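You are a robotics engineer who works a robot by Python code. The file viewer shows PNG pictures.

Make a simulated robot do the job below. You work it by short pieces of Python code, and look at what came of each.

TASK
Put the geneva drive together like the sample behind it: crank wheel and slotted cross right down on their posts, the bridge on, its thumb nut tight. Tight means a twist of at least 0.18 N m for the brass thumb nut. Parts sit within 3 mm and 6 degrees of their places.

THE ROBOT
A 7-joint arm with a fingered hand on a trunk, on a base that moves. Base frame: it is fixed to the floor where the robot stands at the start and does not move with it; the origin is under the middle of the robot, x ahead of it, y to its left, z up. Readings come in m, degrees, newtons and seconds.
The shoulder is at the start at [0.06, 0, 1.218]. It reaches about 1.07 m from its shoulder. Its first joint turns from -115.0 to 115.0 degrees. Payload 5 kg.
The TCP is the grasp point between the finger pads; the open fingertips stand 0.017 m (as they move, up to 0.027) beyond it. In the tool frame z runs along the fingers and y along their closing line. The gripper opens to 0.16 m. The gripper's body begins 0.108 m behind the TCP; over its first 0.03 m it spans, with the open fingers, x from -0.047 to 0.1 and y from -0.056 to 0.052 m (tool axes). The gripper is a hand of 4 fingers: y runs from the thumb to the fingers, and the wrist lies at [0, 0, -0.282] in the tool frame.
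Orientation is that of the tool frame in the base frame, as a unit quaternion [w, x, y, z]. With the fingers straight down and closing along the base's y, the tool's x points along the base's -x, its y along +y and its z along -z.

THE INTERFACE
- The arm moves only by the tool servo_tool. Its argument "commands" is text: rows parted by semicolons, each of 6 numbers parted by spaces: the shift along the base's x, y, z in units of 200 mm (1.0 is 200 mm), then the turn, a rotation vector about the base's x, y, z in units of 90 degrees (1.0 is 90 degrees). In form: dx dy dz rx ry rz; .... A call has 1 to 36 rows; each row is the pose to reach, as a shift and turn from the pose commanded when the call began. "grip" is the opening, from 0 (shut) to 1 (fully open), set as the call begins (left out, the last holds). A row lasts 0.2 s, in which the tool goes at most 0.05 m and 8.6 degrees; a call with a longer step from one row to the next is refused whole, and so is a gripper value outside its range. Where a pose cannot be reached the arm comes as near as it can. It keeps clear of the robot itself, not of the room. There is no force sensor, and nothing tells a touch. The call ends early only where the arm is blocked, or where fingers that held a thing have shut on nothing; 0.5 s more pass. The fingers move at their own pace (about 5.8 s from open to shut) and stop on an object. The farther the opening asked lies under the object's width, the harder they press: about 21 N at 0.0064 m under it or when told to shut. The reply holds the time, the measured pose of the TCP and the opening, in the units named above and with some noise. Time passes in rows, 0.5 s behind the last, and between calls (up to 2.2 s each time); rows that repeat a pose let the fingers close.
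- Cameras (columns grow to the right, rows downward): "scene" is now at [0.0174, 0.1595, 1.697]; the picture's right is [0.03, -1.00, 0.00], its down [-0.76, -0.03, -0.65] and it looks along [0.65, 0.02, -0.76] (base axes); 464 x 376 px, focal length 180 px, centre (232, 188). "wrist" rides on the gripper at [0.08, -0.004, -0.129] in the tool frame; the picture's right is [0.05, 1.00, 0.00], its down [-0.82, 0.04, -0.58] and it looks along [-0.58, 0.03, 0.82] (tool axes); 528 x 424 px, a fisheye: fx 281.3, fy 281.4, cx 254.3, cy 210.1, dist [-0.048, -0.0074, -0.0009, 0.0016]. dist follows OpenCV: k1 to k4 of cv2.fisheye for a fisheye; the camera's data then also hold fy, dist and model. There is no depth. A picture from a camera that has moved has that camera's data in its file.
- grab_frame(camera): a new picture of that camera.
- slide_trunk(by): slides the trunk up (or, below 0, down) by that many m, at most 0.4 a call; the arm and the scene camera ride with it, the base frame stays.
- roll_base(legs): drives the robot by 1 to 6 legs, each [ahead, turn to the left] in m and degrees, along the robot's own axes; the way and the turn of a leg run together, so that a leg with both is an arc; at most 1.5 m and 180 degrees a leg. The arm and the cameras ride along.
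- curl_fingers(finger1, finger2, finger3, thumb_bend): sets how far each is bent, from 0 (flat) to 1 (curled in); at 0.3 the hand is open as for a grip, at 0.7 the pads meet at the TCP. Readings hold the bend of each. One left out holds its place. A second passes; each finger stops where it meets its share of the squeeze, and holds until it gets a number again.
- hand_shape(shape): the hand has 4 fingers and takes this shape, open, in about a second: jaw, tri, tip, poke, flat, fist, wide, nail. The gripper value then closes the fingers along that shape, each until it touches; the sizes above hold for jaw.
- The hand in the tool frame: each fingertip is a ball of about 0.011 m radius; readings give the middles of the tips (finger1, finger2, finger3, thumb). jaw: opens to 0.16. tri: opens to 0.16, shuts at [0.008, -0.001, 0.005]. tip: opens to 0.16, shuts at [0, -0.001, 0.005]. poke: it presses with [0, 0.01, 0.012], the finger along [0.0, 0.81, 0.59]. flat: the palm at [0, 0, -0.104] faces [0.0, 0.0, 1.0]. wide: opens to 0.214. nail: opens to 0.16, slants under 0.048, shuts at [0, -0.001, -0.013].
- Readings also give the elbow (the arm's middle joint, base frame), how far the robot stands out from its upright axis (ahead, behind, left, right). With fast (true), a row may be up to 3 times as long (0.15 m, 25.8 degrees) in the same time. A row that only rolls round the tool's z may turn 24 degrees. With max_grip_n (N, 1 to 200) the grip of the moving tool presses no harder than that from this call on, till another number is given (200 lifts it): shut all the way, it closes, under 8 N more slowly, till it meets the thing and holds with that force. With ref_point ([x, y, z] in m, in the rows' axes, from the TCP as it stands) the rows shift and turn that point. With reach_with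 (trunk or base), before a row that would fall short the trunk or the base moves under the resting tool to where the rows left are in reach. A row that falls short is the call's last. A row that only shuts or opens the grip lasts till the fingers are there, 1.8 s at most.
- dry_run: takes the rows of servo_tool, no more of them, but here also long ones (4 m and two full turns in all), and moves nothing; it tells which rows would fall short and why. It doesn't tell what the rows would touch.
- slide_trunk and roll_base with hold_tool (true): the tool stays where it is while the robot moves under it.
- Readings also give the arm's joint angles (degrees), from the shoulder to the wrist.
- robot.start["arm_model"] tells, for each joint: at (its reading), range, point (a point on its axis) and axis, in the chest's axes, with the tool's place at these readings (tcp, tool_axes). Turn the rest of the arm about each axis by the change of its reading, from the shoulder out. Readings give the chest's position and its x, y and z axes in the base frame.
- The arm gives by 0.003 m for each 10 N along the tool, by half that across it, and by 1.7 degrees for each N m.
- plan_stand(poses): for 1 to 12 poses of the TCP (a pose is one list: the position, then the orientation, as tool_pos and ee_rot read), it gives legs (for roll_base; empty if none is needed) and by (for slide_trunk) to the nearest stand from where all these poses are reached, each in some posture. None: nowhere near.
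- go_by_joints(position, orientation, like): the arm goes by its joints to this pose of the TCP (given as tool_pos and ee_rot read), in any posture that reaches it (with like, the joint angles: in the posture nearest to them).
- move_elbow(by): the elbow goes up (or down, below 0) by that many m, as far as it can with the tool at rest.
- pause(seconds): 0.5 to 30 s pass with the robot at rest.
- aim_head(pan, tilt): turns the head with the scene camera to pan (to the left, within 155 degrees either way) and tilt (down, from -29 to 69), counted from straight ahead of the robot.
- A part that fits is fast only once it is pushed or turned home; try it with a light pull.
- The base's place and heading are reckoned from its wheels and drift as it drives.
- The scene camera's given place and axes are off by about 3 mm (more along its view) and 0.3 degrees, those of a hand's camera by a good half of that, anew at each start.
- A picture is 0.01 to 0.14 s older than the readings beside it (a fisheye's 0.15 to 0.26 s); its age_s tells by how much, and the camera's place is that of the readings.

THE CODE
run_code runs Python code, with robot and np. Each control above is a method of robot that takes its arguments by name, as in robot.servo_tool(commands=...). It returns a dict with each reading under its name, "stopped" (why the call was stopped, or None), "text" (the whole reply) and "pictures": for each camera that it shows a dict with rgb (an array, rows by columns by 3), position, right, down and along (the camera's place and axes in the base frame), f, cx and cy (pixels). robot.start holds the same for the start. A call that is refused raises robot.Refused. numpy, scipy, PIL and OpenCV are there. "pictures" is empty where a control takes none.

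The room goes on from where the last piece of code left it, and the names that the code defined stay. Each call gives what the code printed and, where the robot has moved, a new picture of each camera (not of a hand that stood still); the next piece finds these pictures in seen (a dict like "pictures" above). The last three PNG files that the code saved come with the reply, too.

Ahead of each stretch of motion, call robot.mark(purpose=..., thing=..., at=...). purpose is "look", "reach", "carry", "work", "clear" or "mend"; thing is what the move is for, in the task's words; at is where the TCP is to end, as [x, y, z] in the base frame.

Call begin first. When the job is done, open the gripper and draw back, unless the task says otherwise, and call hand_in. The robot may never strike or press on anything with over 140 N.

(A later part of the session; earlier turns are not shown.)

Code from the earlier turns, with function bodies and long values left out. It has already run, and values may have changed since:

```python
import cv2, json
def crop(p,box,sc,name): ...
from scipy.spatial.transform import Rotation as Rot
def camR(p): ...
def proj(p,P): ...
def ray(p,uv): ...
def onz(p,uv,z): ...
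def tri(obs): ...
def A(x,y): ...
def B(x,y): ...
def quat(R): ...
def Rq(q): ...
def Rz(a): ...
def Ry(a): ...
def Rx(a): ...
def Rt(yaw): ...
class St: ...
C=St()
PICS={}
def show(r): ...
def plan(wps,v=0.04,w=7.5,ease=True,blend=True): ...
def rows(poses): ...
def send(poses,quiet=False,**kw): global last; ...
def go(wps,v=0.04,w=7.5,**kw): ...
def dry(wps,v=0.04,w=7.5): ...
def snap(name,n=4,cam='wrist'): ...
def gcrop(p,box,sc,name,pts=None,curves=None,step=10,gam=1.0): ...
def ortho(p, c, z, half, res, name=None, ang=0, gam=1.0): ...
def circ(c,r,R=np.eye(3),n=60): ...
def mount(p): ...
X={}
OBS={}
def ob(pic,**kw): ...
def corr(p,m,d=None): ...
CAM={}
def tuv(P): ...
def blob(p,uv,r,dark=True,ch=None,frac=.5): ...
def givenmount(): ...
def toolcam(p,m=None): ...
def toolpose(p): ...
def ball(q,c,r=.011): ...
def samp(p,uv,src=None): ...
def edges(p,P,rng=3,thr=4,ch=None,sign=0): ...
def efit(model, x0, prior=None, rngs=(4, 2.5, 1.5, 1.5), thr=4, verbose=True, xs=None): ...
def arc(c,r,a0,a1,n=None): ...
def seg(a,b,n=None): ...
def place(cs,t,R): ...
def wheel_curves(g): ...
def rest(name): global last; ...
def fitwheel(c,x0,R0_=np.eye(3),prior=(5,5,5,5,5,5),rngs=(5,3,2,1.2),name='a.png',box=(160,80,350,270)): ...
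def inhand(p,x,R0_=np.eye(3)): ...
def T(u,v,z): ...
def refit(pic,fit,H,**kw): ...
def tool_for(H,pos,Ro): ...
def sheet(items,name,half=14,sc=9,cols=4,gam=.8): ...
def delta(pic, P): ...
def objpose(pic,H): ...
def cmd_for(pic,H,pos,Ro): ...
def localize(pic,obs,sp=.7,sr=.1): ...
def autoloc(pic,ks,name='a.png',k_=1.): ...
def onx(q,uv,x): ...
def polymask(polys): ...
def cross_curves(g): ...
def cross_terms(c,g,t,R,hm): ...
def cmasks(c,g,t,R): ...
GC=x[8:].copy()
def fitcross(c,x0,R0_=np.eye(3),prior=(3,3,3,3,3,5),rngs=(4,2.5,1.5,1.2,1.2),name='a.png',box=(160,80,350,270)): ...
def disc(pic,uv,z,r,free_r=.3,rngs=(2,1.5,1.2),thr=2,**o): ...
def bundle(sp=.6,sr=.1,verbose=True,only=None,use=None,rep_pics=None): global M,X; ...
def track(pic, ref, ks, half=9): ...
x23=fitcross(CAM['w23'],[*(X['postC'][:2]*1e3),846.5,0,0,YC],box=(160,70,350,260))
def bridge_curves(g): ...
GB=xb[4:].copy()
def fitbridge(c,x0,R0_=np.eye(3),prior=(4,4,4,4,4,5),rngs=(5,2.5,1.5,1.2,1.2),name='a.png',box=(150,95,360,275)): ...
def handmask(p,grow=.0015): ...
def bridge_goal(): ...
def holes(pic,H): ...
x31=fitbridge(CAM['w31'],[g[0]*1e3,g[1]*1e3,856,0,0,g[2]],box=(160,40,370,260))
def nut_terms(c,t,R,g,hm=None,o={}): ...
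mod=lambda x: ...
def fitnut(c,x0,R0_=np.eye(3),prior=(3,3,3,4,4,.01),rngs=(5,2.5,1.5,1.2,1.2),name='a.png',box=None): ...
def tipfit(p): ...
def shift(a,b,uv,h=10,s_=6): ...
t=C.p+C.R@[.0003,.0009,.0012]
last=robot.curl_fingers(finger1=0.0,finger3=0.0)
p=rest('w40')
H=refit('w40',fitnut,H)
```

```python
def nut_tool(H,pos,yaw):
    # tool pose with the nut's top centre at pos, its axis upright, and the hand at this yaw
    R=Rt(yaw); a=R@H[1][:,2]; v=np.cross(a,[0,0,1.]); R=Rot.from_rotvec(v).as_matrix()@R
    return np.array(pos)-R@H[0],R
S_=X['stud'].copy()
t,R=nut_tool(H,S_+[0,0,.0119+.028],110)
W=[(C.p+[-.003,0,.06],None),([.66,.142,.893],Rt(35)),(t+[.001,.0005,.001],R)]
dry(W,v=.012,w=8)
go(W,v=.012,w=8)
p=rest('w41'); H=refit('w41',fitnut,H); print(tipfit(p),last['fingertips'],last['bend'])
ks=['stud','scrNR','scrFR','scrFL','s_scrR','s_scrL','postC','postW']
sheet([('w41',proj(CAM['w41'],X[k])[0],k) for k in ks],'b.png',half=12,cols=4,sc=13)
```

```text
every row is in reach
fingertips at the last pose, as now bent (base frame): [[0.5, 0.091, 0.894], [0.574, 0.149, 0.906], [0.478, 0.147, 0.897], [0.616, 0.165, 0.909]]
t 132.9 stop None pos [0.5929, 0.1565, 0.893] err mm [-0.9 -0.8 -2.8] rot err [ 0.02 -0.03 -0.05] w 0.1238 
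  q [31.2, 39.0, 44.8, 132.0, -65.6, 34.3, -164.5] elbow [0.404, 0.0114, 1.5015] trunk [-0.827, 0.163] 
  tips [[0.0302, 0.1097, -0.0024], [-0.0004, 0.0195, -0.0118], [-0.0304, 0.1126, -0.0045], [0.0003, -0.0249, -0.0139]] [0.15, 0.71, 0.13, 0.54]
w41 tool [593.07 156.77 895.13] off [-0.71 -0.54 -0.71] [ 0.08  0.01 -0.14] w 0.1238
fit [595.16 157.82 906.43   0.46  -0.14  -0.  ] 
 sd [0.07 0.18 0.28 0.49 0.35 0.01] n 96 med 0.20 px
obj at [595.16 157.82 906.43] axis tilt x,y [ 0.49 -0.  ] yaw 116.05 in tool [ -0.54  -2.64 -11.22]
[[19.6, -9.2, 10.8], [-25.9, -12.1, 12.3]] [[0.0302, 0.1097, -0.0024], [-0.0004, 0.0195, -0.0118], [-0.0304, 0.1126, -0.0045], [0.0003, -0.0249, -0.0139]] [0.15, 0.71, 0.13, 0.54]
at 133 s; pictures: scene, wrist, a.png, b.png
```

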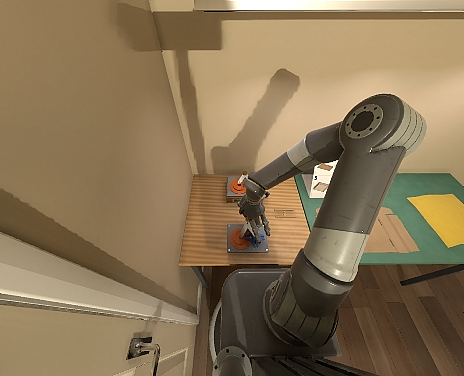

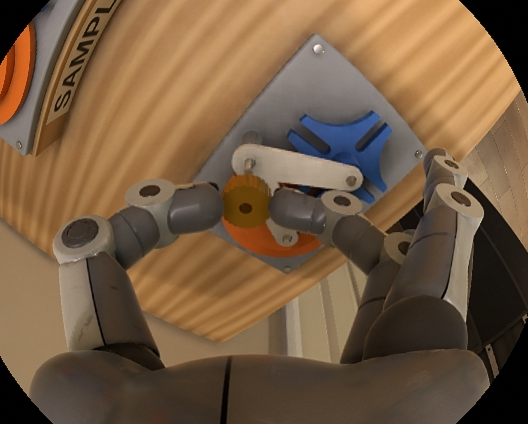

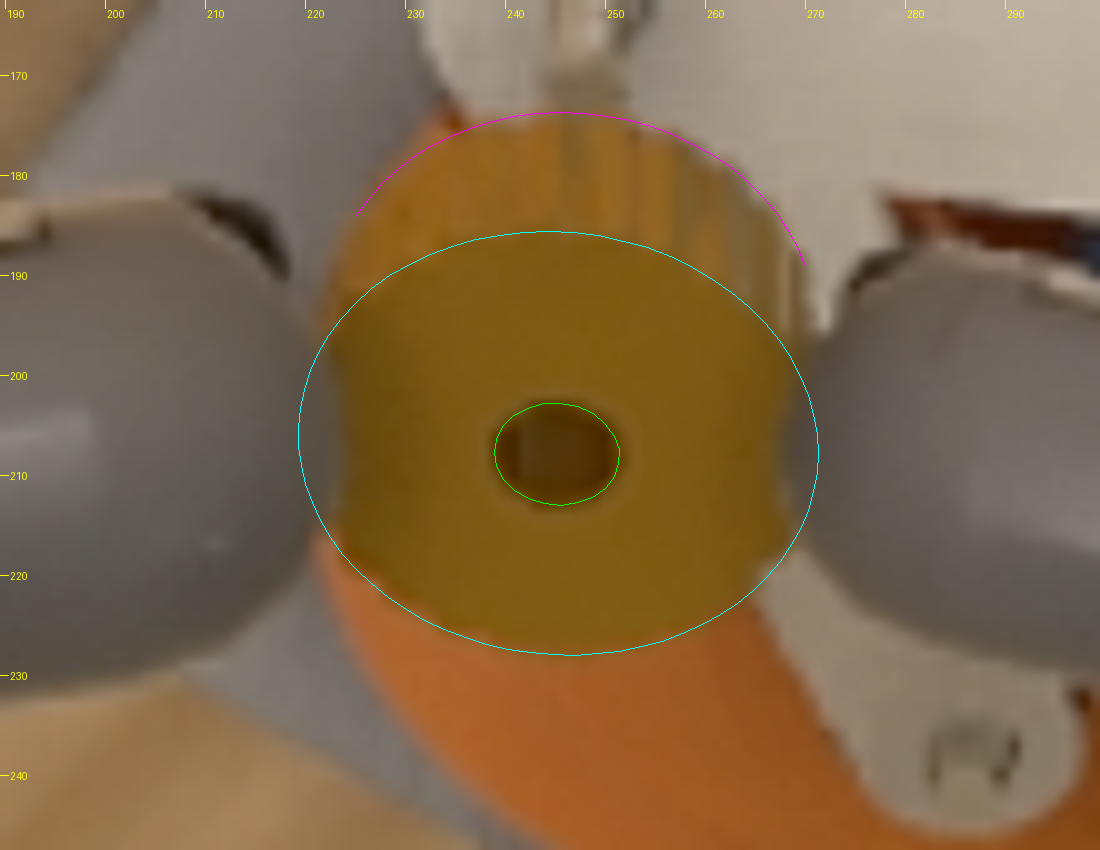

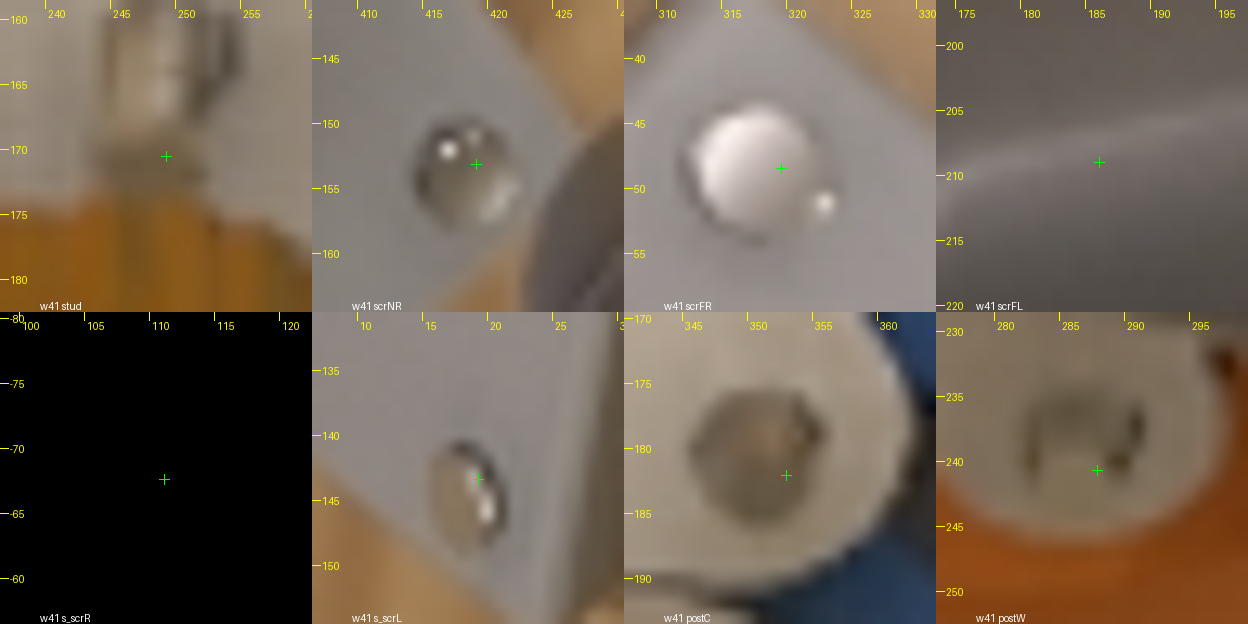

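```python
localize('w41',dict(stud=(247.9,171.8),scrNR=(418.4,154.1),scrFR=(318.0,48.7),s_scrL=(18.2,144.9),postC=(351.2,182.8),postW=(286.1,241.3)))
def nutrep(pic,H):
    P,R=objpose(pic,H); e=(P-R[:,2]*.0119-S_); print('nut bottom - stud top',np.round(e*1e3,2),'tilt',np.round(np.degrees(R[:2,2]),2)); return e
e=nutrep('w41',H)
go([(C.p-e+[0,0,.002],None)],v=.007)
p=rest('w42'); H1=refit('w42',fitnut,H)
LK=['scrFR','scrNR','s_scrL','postC']
localize('w42',track('w42','w41',LK,half=6)); e=nutrep('w42',H)
sheet([('w42',OBS[k].get('w42',proj(CAM['w42'],X[k])[0]),k) for k in LK],'b.png',half=12,cols=4,sc=13)
```

```text
loc w41 [ 0.98 -0.89  0.05 -0.04  0.05  0.07] {'stud': [-0.47, -0.09], 'scrNR': [-0.26, -0.46], 'scrFR': [-0.0, 0.25], 's_scrL': [0.05, -0.27], 'postC': [0.31, 0.15], 'postW': [0.4, 0.23]}
nut bottom - stud top [-0.65 -0.85 27.49] tilt [ 0.58 -0.01]
t 134.7 stop None pos [0.5935, 0.1564, 0.8682] err mm [-0.9 -1.8 -2.1] rot err [ 0.15  0.16 -0.21] w 0.1238 
  q [27.4, 41.9, 40.3, 131.3, -69.7, 31.5, -159.4] elbow [0.4289, 0.0149, 1.4858] trunk [-0.827, 0.163] 
  tips [[0.0302, 0.1097, -0.0024], [-0.0004, 0.0195, -0.0118], [-0.0304, 0.1126, -0.0045], [0.0003, -0.0249, -0.0139]] [0.15, 0.71, 0.13, 0.54]
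w42 tool [593.44 158.06 869.32] off [-0.99 -0.1  -1.03] [ 0.03  0.11 -0.14] w 0.1238
fit [595.51 159.3  880.34   0.24  -0.27   0.  ] 
 sd [0.07 0.17 0.26 0.5  0.33 0.01] n 96 med 0.19 px
obj at [595.51 159.3  880.34] axis tilt x,y [ 0.91 -0.09] yaw 116.06 in tool [ -0.72  -2.65 -10.94]
lost scrNR
lost s_scrL
postC match 0.54945904
loc w42 [ 0.01  0.23 -0.89  0.05 -0.02  0.17] {'scrFR': [0.22, -0.15], 'postC': [-0.21, 0.1]}
nut bottom - stud top [0.71 0.97 2.98] tilt [0.64 0.12]
at 135 s; pictures: scene, wrist, a.png, b.png
```

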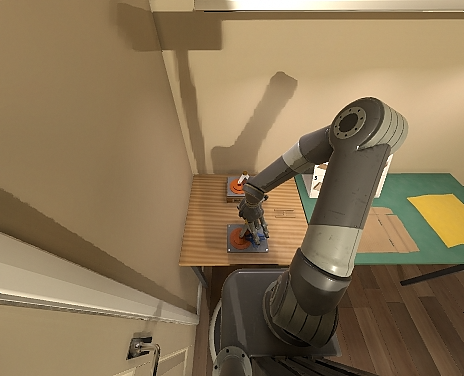

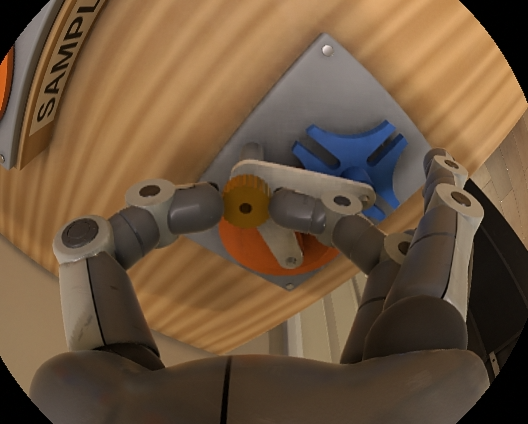

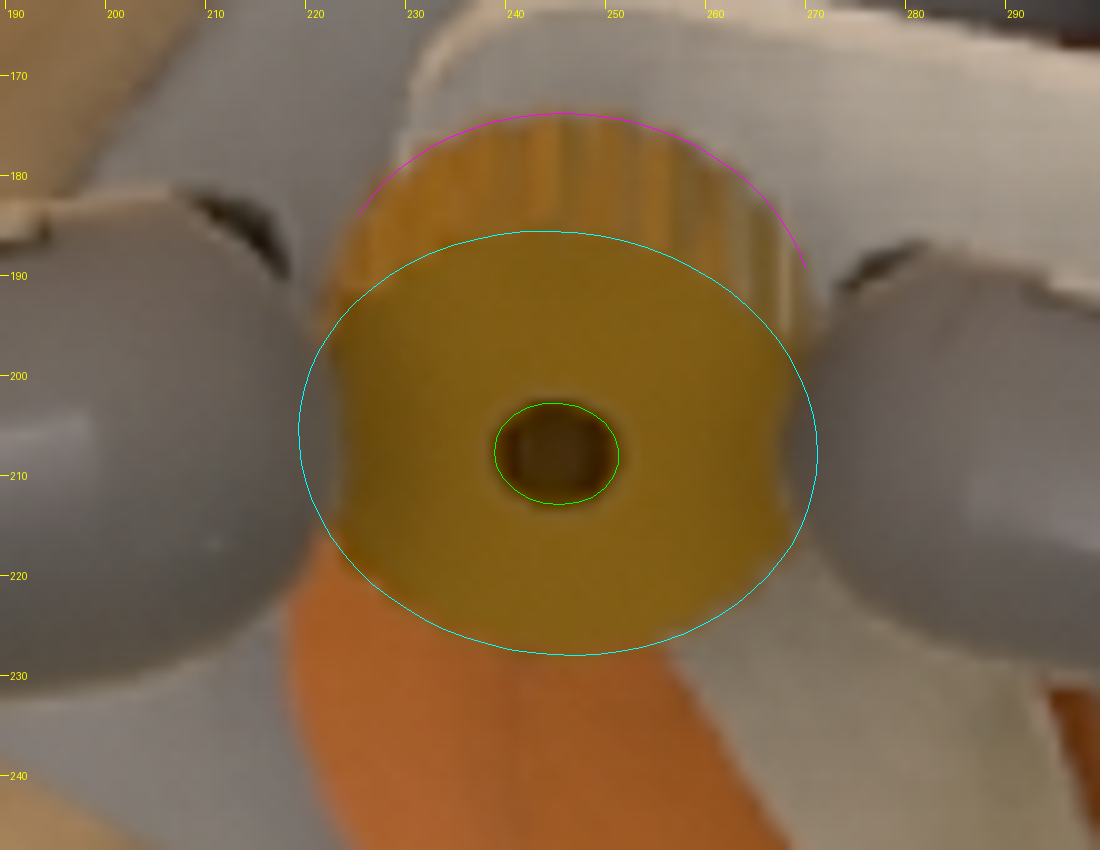

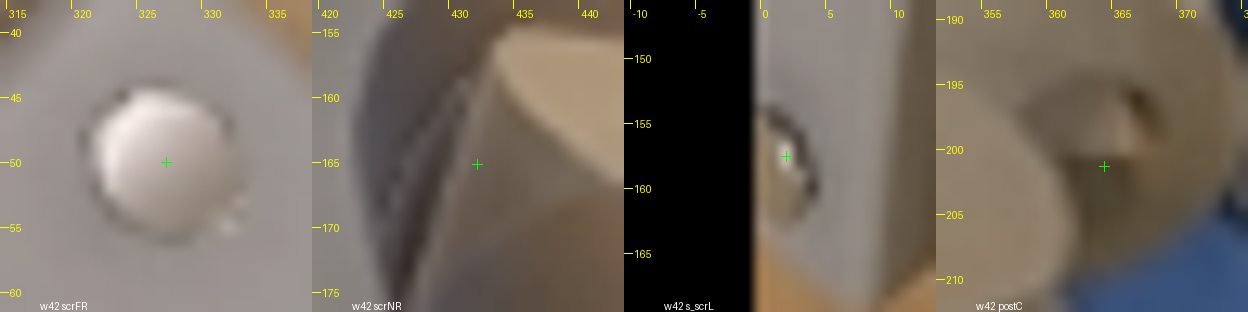

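```python
del OBS['postC']['w42']
def plate_curves(x):
    z,a,u0,u1,v0,v1=x; cs=[seg((u0,v0+4,z),(u0,v1-4,z),60),seg((u1,v0+4,z),(u1,v1-4,z),60),seg((u0+4,v0,z),(u1-4,v0,z),45),seg((u0+4,v1,z),(u1-4,v1,z),45)]
    return place(cs,[524.1,140,0],Rz(a))
def hull(c,Ps): return cv2.convexHull(np.concatenate([proj(c,k) for k in Ps]).astype(np.float32))[:,0]
def bridge_polys(c,t,R,gr=1.5):
    return [hull(c,place([arc((x_,y_,z_),r_+gr,0,360,24) for x_,y_,r_ in((GB[0],0,GB[2]),(0,sg*GB[1],GB[3])) for z_ in(0,-6)],t,R)) for sg in(1,-1)]
PP=['w23','w27','w28','w31','w41','w19']; hms={n:polymask(handmask(CAM[n],.004)) for n in PP}
xp=efit(lambda x:[(CAM[n],k,dict(mask=hms[n],ch=[-1,0,1])) for n in PP for k in plate_curves(x)],[812.5,-14.6,-65,79,-63,137],prior=[.5,1,3,3,3,3],rngs=(4,2,1.2))
BP=['w31','w41']
def nutpoly(c,H,gr=2):
    t,R=toolpose(c); q=toolcam(c); return [hull(q,place([arc((0,0,z_),13.3+gr,0,360,24) for z_ in(0,-12)],H[0]*1e3,H[1]))]
NAILM=[np.array([(120,176),(212,176),(228,200),(222,228),(160,258),(120,290),(50,260),(55,215)]),np.array([(264,200),(278,182),(350,186),(368,200),(410,228),(420,150),(470,140),(500,360),(340,360),(370,280),(315,242),(275,232)])]
bm={'w31':polymask(handmask(CAM['w31'],.003)),'w41':polymask(NAILM+nutpoly(PICS['w41'],H))}
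xB=efit(lambda x:[(CAM[n],k,dict(mask=bm[n],ch=[0,.3,.7])) for n in BP for i,k in enumerate(place(bridge_curves(GB),x[:3],Rz(x[3]))) if i not in(0,2,6)],[*x31[:2],854,x31[5]],rngs=(2,1.2,1.2))
def scene_terms(c,polys):
    bp=bridge_polys(c,xB[:3],Rz(xB[3])); hub=hull(c,place([arc((0,0,z_),12.5,0,360,24) for z_ in(0,-19)],xC[:3],np.eye(3)))
    wh=hull(c,place([arc((0,0,z_),58,0,360,40) for z_ in(-28,-33)],[*(X['postW'][:2]*1e3),848],np.eye(3)))
    m0=polymask(polys); m1=polymask(polys+bp+[hub]); m2=polymask(polys+bp+[hub,wh])
    return [(k,dict(mask=m0,ch=[0,.3,.7])) for i,k in enumerate(place(bridge_curves(GB),xB[:3],Rz(xB[3]))) if i not in(0,2,6)]+\
           [(k,dict(mask=m1,ch=[-.3,0,1])) for k in place(cross_curves(GC),xC[:3],Rz(xC[3]))[2:]]+[(k,dict(mask=m2,ch=[-1,0,1])) for k in plate_curves(xp)]
xC=np.array([*x23[:3],x23[5]])
cm={n:scene_terms(CAM[n],handmask(CAM[n],.003) if n=='w31' else NAILM)[10][1] for n in BP}
xC=efit(lambda x:[(CAM[n],k,cm[n]) for n in BP for k in place(cross_curves(GC),x[:3],Rz(x[3]))[2:]],xC,rngs=(2,1.2))
def edgeloc(pic,polys,name=None,rngs=(4,2,1.2,1.2)):
    T_=scene_terms(corr(PICS[pic],M),polys)
    d=efit(lambda d:[(c,k,o) for c in[corr(PICS[pic],M,d)] for k,o in T_],np.zeros(6),prior=[.4,.4,.4,.05,.05,.05],rngs=rngs)
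    CAM[pic]=c=corr(PICS[pic],M,d)
    if name: gcrop(c,(100,20,440,310),4,name,curves=[proj(c,k) for k,o in T_])
for n in('w41','w42'):
    edgeloc(n,NAILM+nutpoly(PICS[n],H),'a.png'); e=nutrep(n,H); print(proj(CAM[n],S_))
```

```text
fit [809.44 -14.65 -67.97  81.76 -64.74 140.36] 
 sd [0.1  0.02 0.05 0.03 0.02 0.1 ] n 812 med 0.16 px
fit [532.47 173.61 853.49 -14.65] 
 sd [0.03 0.05 0.08 0.05] n 235 med 0.15 px
fit [523.84 139.78 847.81  76.55] 
 sd [0.03 0.03 0.08 0.02] n 639 med 0.18 px
fit [ 1.13 -0.97  0.5  -0.03  0.05  0.01] 
 sd [0.16 0.14 0.08 0.03 0.04 0.03] n 484 med 0.14 px
nut bottom - stud top [-0.84 -0.73 27.07] tilt [ 0.54 -0.01]
[[247.221  171.7804]]
fit [ 0.76 -1.34  0.39 -0.1  -0.01  0.08] 
 sd [0.13 0.13 0.07 0.03 0.04 0.03] n 484 med 0.18 px
nut bottom - stud top [0.1  0.56 1.24] tilt [ 0.66 -0.04]
[[247.2679 193.1925]]
at 135 s; pictures: a.png
```

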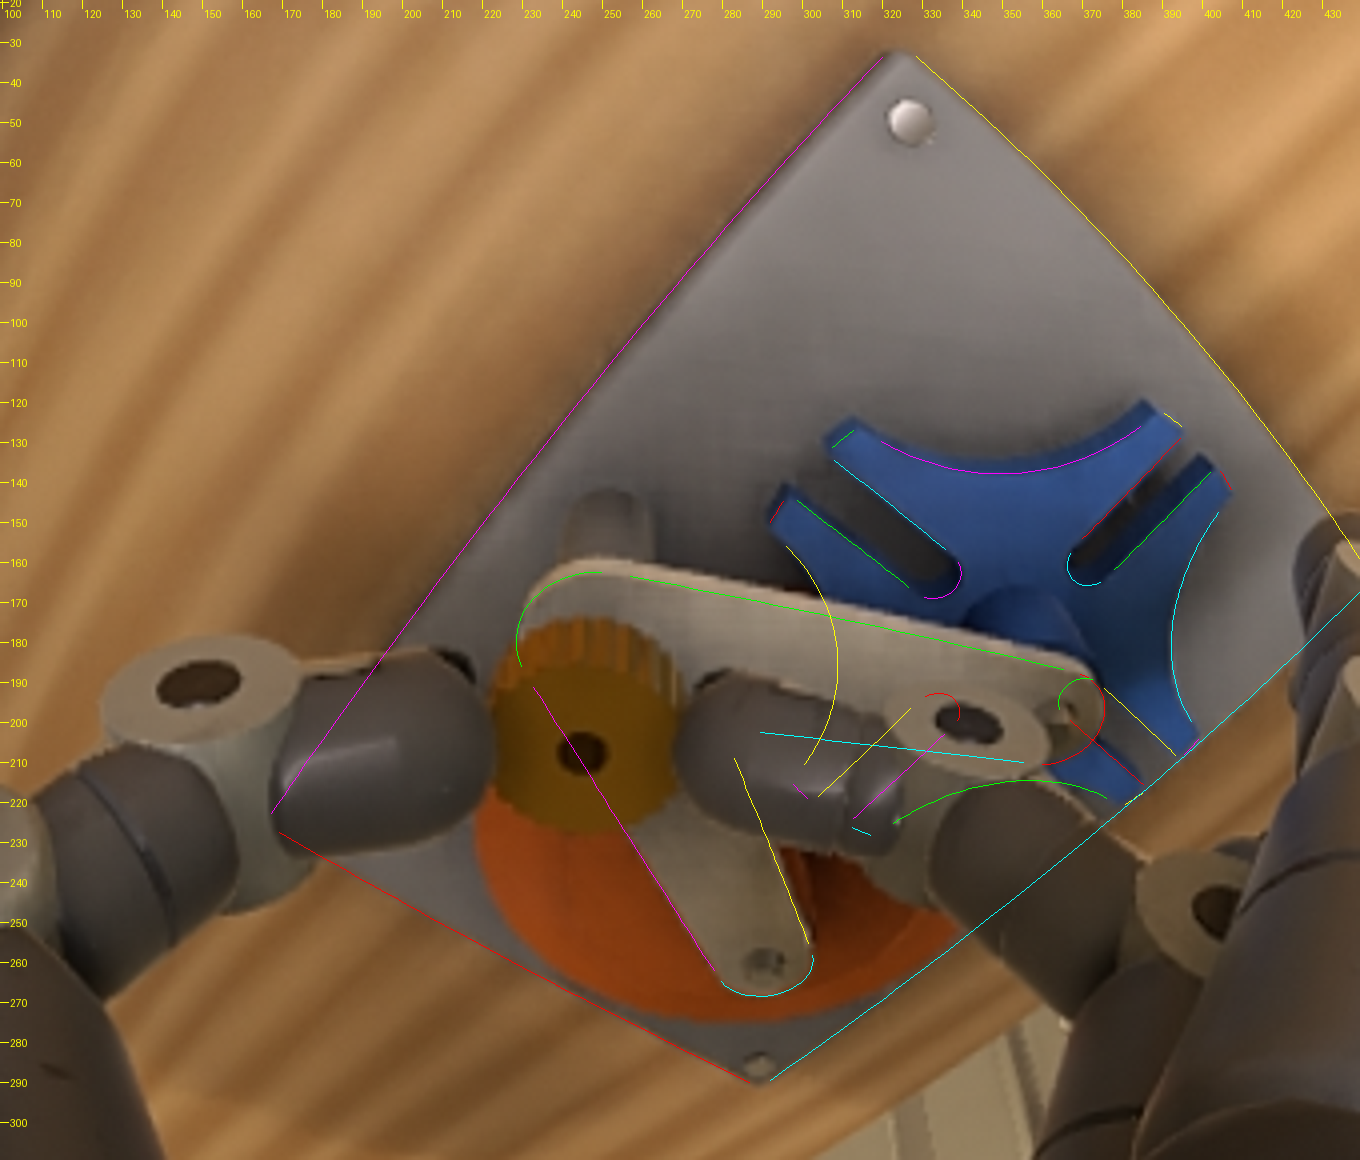

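```python
S_=np.array([.59455,.15755,.8665]); e=nutrep('w42',H)
c0=C.p-e*[1,1,0]
send([(c0+[0,0,z*1e-3],C.R) for z in(0,-.8,-1.9,-3.0)])
p=rest('w43'); H1=refit('w43',fitnut,H); edgeloc('w43',NAILM+nutpoly(p,H1)); e=nutrep('w43',H1); nutrep('w43',H); print(tipfit(p),shift(PICS['w42'],p,(245,207)))
```

```text
nut bottom - stud top [0.45 0.71 1.23] tilt [ 0.66 -0.04]
t 136.2 stop None pos [0.5923, 0.1562, 0.8648] err mm [-1.7 -1.3 -2.5] rot err [ 0.02 -0.03 -0.12] w 0.1238 
  q [27.1, 42.1, 39.9, 131.3, -70.1, 31.1, -158.9] elbow [0.4285, 0.0131, 1.4832] trunk [-0.827, 0.163] 
  tips [[0.0302, 0.1097, -0.0024], [-0.0004, 0.0195, -0.0118], [-0.0304, 0.1126, -0.0045], [0.0003, -0.0249, -0.0139]] [0.15, 0.71, 0.13, 0.54]
w43 tool [594.02 157.23 866.72] off [ 0.05 -0.23 -0.63] [ 0.11  0.12 -0.13] w 0.1238
fit [596.08 158.44 877.77   0.25  -0.1    0.  ] 
 sd [0.07 0.16 0.25 0.47 0.32 0.01] n 95 med 0.16 px
obj at [596.08 158.44 877.77] axis tilt x,y [ 0.86 -0.01] yaw 116.06 in tool [ -0.71  -2.64 -10.96]
fit [ 1.74 -0.54  0.57 -0.04  0.03  0.15] 
 sd [0.14 0.11 0.07 0.03 0.04 0.03] n 489 med 0.17 px
nut bottom - stud top [-0.3   0.17 -1.41] tilt [ 0.97 -0.  ]
nut bottom - stud top [-0.19  0.01 -1.16] tilt [ 0.7  -0.03]
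[[20.1, -8.5, 11.2], [-25.8, -12.0, 12.2]] [0.05 0.01]
at 137 s; pictures: scene, wrist, a.png
```

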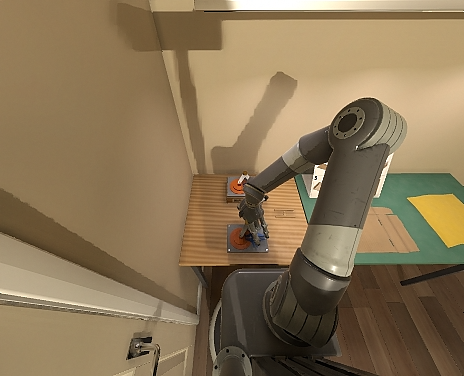

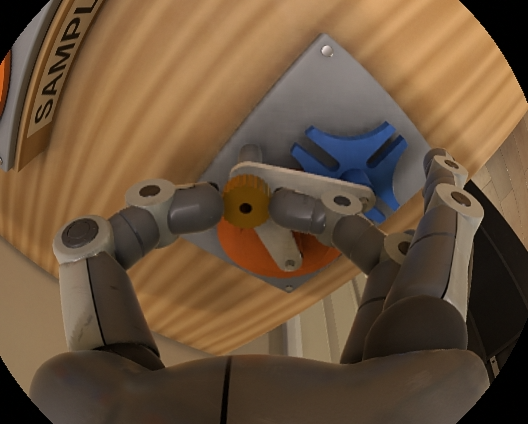

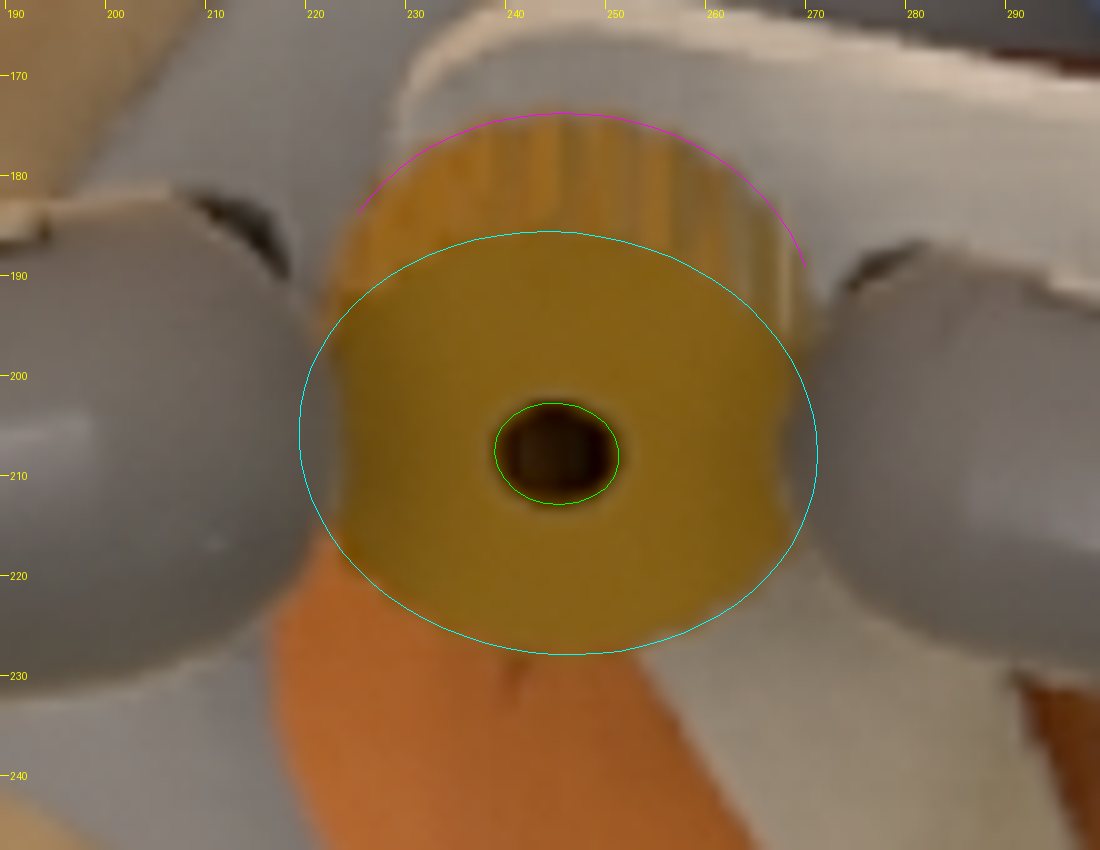

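```python
c0=C.p.copy()
send([(c0+[0,0,z*1e-3],C.R) for z in(-1,-2,-3)])
p=rest('w44'); H1=refit('w44',fitnut,H); edgeloc('w44',NAILM+nutpoly(p,H1)); e=nutrep('w44',H1); nutrep('w44',H); print(tipfit(p),shift(PICS['w42'],p,(245,207)),shift(PICS['w42'],p,(149,191)),shift(PICS['w42'],p,(342,200)))
```

```text
t 137.6 stop None pos [0.5929, 0.1573, 0.8632] err mm [-1.1 -0.2 -1.1] rot err [ 0.15  0.16 -0.21] w 0.1238 
  q [26.7, 42.4, 39.4, 131.2, -70.6, 30.7, -158.3] elbow [0.4296, 0.0139, 1.4811] trunk [-0.827, 0.163] 
  tips [[0.0302, 0.1097, -0.0024], [-0.0004, 0.0195, -0.0118], [-0.0304, 0.1126, -0.0045], [0.0003, -0.0249, -0.0139]] [0.15, 0.71, 0.13, 0.54]
w44 tool [592.49 158.27 863.56] off [-1.49  0.81 -0.79] [ 0.04  0.16 -0.1 ] w 0.1238
fit [594.52 159.64 874.37   0.13   0.01  -0.  ] 
 sd [0.07 0.17 0.26 0.51 0.34 0.01] n 94 med 0.15 px
obj at [594.52 159.64 874.37] axis tilt x,y [0.75 0.1 ] yaw 116.09 in tool [ -0.86  -2.65 -10.73]
fit [ 0.5  -1.76 -0.41 -0.1  -0.02  0.11] 
 sd [0.13 0.12 0.07 0.03 0.04 0.03] n 473 med 0.18 px
nut bottom - stud top [-0.03  0.57 -4.62] tilt [0.83 0.02]
nut bottom - stud top [ 0.08  0.27 -4.14] tilt [ 0.72 -0.04]
[[20.0, -8.5, 11.2], [-25.8, -12.0, 12.2]] [0.03 0.01] [-0.02  0.01] [-0.02  0.05]
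at 138 s; pictures: scene, wrist, a.png
```

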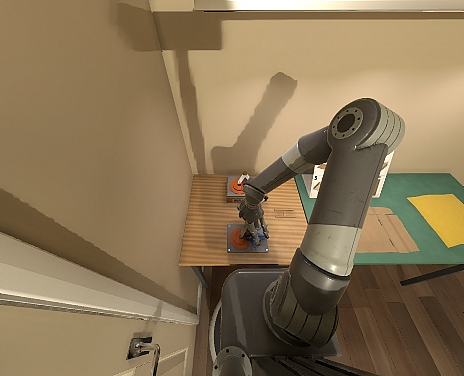

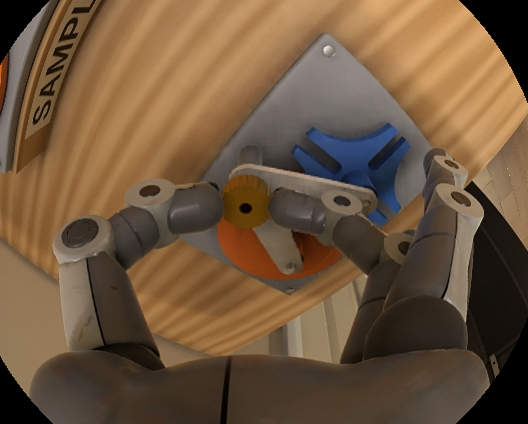

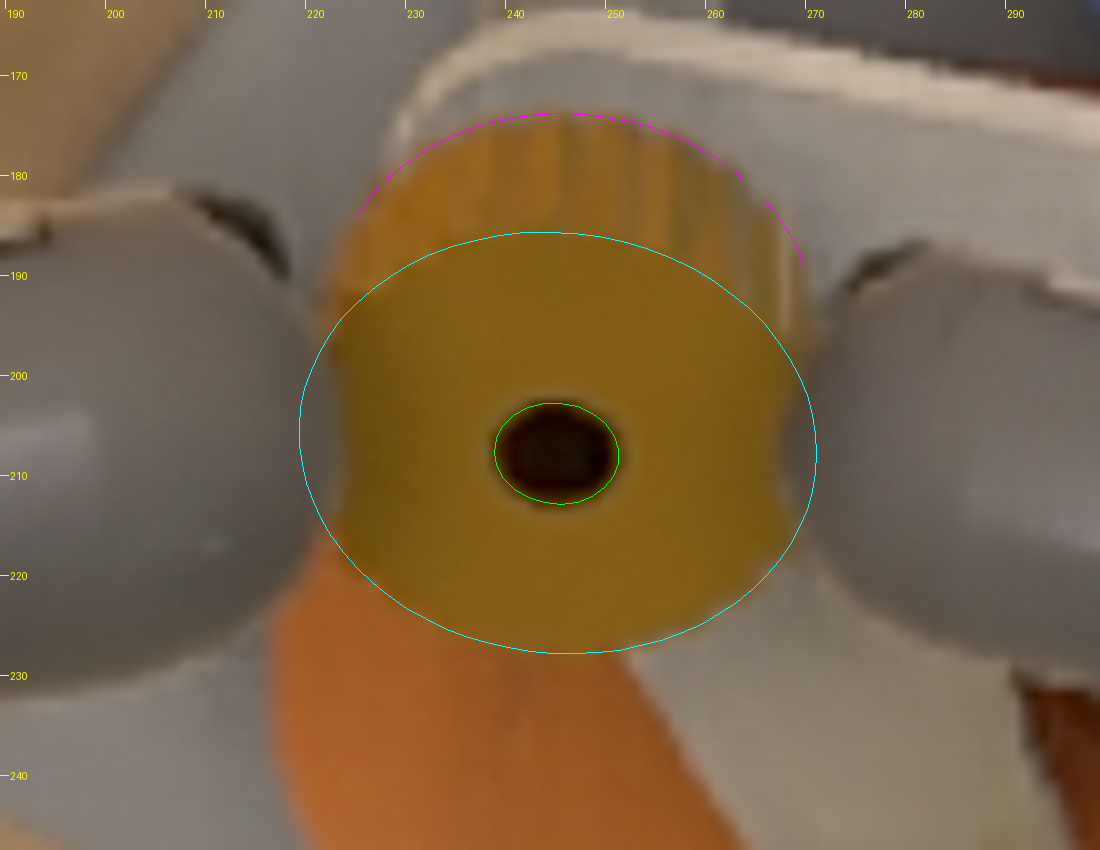

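```python
c0=C.p+[0,-.0002,0]
send([(c0+[0,0,z*1e-3],C.R) for z in(-1.5,-3,-4.5)])
def nutcheck(n,ref='w42'):
    p=rest(n); H1=refit(n,fitnut,H); edgeloc(n,NAILM+nutpoly(p,H1)); nutrep(n,H1); nutrep(n,H)
    print('px shift nut',shift(PICS[ref],p,(245,207)),'thumb',shift(PICS[ref],p,(149,191)),'finger',shift(PICS[ref],p,(342,200))); return H1
H1=nutcheck('w45')
```

```text
t 138.9 stop None pos [0.5932, 0.1567, 0.8578] err mm [-0.8 -0.6 -2. ] rot err [ 0.09  0.06 -0.21] w 0.1238 
  q [26.1, 42.9, 38.6, 131.0, -71.3, 30.2, -157.5] elbow [0.433, 0.0146, 1.4801] trunk [-0.827, 0.163] 
  tips [[0.0302, 0.1097, -0.0024], [-0.0004, 0.0195, -0.0118], [-0.0304, 0.1126, -0.0045], [0.0003, -0.0249, -0.0139]] [0.15, 0.71, 0.13, 0.54]
w45 tool [594.24 158.31 858.53] off [ 0.26  1.05 -1.32] [ 0.1   0.16 -0.14] w 0.1238
fit [596.12 159.49 869.18  -1.05   0.18  -0.  ] 
 sd [0.08 0.22 0.33 0.48 0.37 0.01] n 88 med 0.13 px
obj at [596.12 159.49 869.18] axis tilt x,y [-0.39 -0.32] yaw 116.05 in tool [ -0.74  -2.44 -10.58]
fit [ 2.21 -0.66 -0.57 -0.01 -0.01  0.06] 
 sd [0.12 0.11 0.07 0.03 0.04 0.03] n 443 med 0.16 px
nut bottom - stud top [-0.03  0.38 -9.2 ] tilt [-0.37 -0.32]
nut bottom - stud top [-0.01  0.18 -8.56] tilt [ 0.66 -0.02]
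px shift nut [ 0.29 -0.13] thumb [0.2 0. ] finger [ 0.09 -0.03]
at 139 s; pictures: scene, wrist, a.png
```

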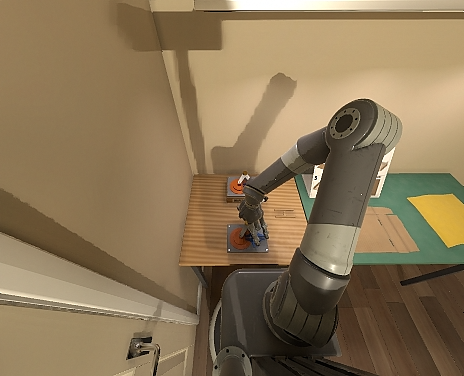

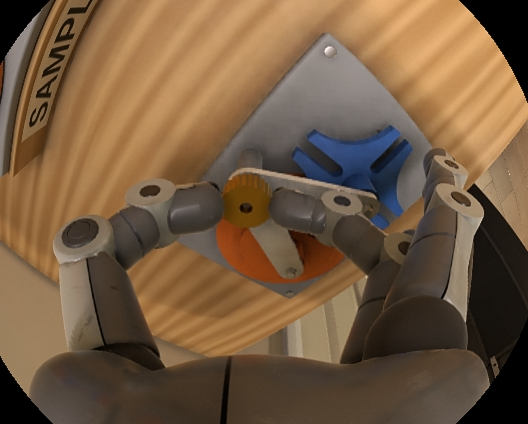

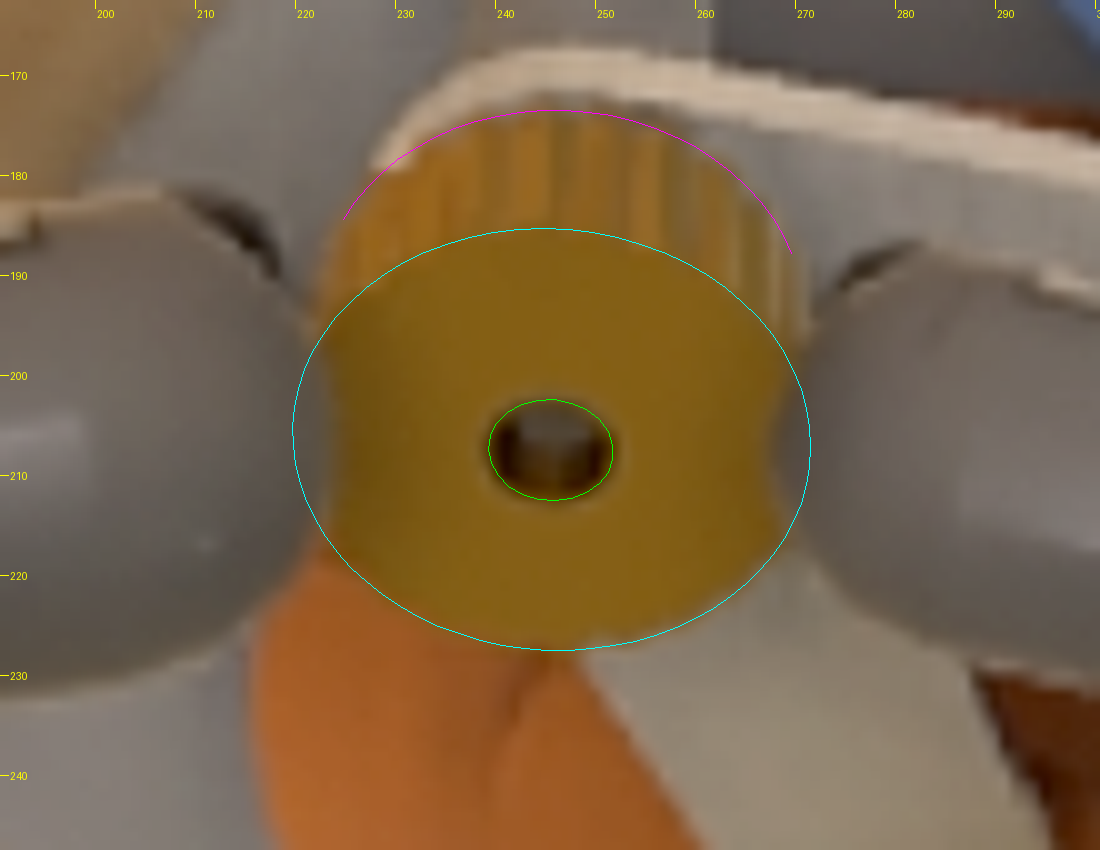

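```python
c0=C.p.copy()
send([(c0+[0,0,z*1e-3],C.R) for z in(-1,-2)])
H1=nutcheck('w46')
```

```text
t 140.1 stop None pos [0.5935, 0.1565, 0.8578] err mm [-0.5 -0.8 -0. ] rot err [ 0.08  0.06 -0.05] w 0.1238 
  q [25.9, 43.0, 38.4, 131.0, -71.5, 30.1, -157.2] elbow [0.435, 0.0164, 1.4805] trunk [-0.827, 0.163] 
  tips [[0.0302, 0.1097, -0.0024], [-0.0004, 0.0195, -0.0118], [-0.0304, 0.1126, -0.0045], [0.0003, -0.0249, -0.0139]] [0.15, 0.71, 0.13, 0.54]
w46 tool [593.62 157.06 857.64] off [-0.36 -0.19 -0.21] [ 0.08  0.03 -0.14] w 0.1238
fit [595.48 158.14 869.32  -1.37   0.08  -0.  ] 
 sd [0.09 0.23 0.34 0.52 0.39 0.01] n 85 med 0.19 px
obj at [595.48 158.14 869.32] axis tilt x,y [-0.77 -0.53] yaw 116.06 in tool [ -0.66  -2.44 -11.61]
fit [ 1.05 -0.01 -0.05 -0.04  0.03  0.06] 
 sd [0.14 0.12 0.07 0.03 0.04 0.03] n 445 med 0.18 px
nut bottom - stud top [ 0.01  0.3  -9.02] tilt [-0.69 -0.54]
nut bottom - stud top [-0.03  0.17 -9.41] tilt [ 0.58 -0.01]
px shift nut [0.3 1. ] thumb [0.19 0.01] finger [ 0.04 -0.03]
at 141 s; pictures: scene, wrist, a.png
```

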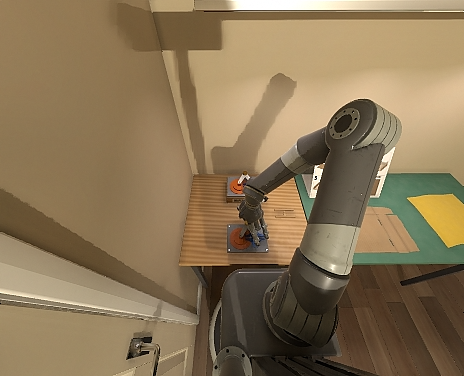

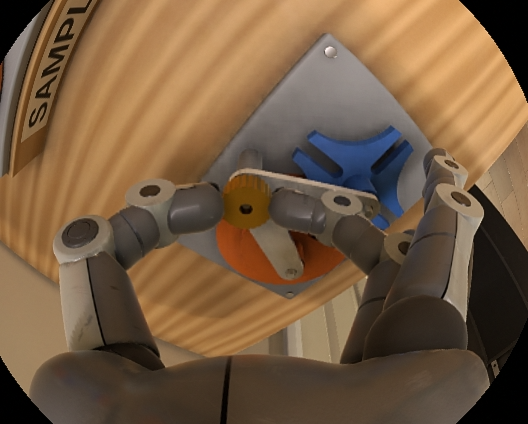

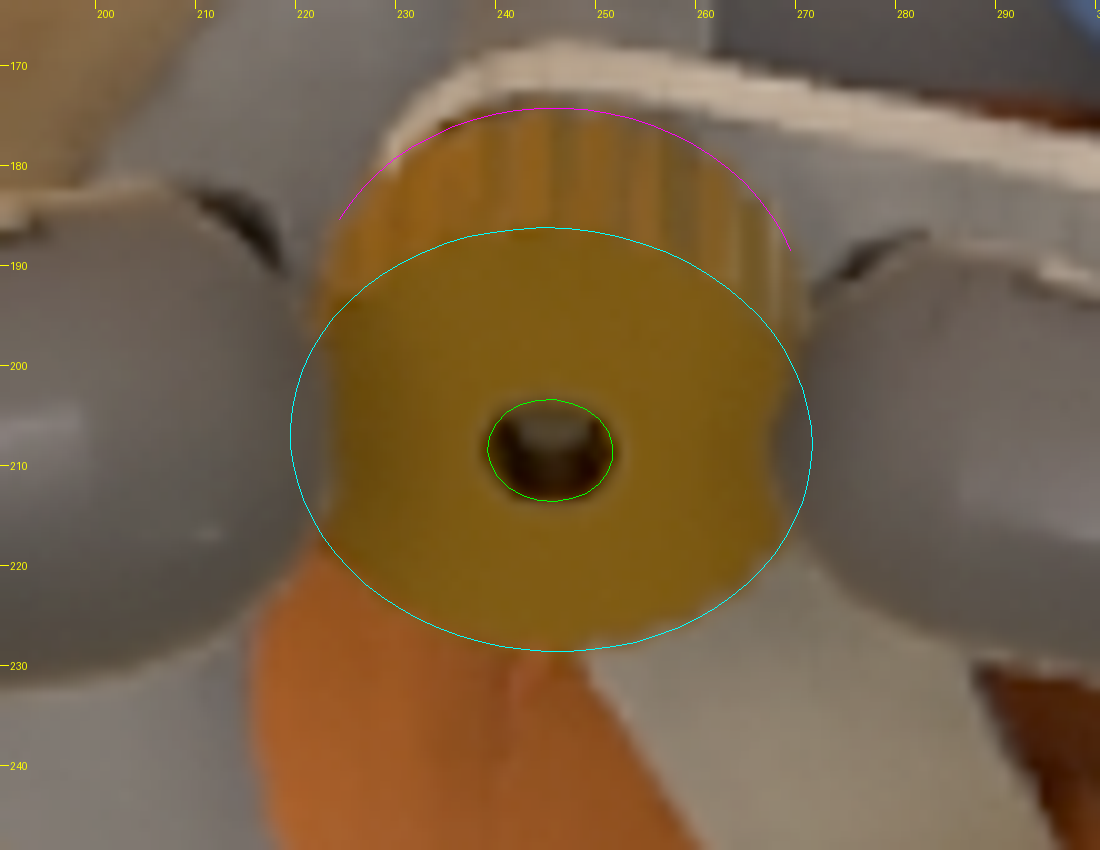

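```python
H=H1
def screw(deg,dz,piv,step=8.4,dxy=(0,0),**kw):
    n=int(np.ceil(abs(deg)/step)); sp=np.r_[.5,np.ones(n-1),.5]; f=np.cumsum(sp)/sp.sum()
    P0=C.p+C.R@piv; ps=[]
    for a in f:
        R=Rz(deg*a)@C.R; ps.append((P0+np.array([dxy[0],dxy[1],dz])*a-R@piv,R))
    return send(ps,**kw)
robot.mark(purpose='work',thing='brass thumb nut',at=[0.5945,0.1575,0.855])
screw(-150,-.0005,H[0])
p=rest('w47'); H1=refit('w47',fitnut,H); edgeloc('w47',NAILM+nutpoly(p,H1),'b.png'); nutrep('w47',H1)
print('px shift nut',shift(PICS['w46'],p,(245,207)),'thumb',shift(PICS['w46'],p,(149,191)),'finger',shift(PICS['w46'],p,(342,200)))
```

```text
t 144.6 stop None pos [0.5951, 0.1597, 0.8573] err mm [-1.8 -0.5 -0. ] rot err [-0.11 -0.24 -0.13] w 0.1317 
  q [-2.7, 36.1, 11.0, 130.1, -36.7, 19.1, -27.3] elbow [0.4567, 0.1386, 1.5059] trunk [-0.827, 0.163] 
  tips [[0.0303, 0.1177, -0.0091], [0.0005, 0.0194, -0.0119], [-0.0296, 0.1199, -0.0102], [-0.0002, -0.0262, -0.0136]] [0.08, 0.71, 0.06, 0.53]
w47 tool [595.38 160.74 857.15] off [-1.51  0.51 -0.2 ] [-0.17 -0.24 -0.11] w 0.1318
fit [592.88 159.55 869.78   0.91   0.42  -0.  ] 
 sd [0.13 0.12 0.25 0.43 0.28 0.01] n 101 med 0.13 px
obj at [592.88 159.55 869.78] axis tilt x,y [ 0.06 -0.03] yaw -33.91 in tool [  0.8   -2.86 -12.59]
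fit [-0.79  1.71  1.27  0.02  0.18  0.1 ] 
 sd [0.06 0.09 0.06 0.03 0.02 0.02] n 581 med 0.18 px
nut bottom - stud top [-0.2   0.5  -8.64] tilt [-0.05 -0.2 ]
px shift nut [-0.77 -0.89] thumb [-0.73  0.48] finger [-0.65  0.26]
at 145 s; pictures: scene, wrist, a.png, b.png
```

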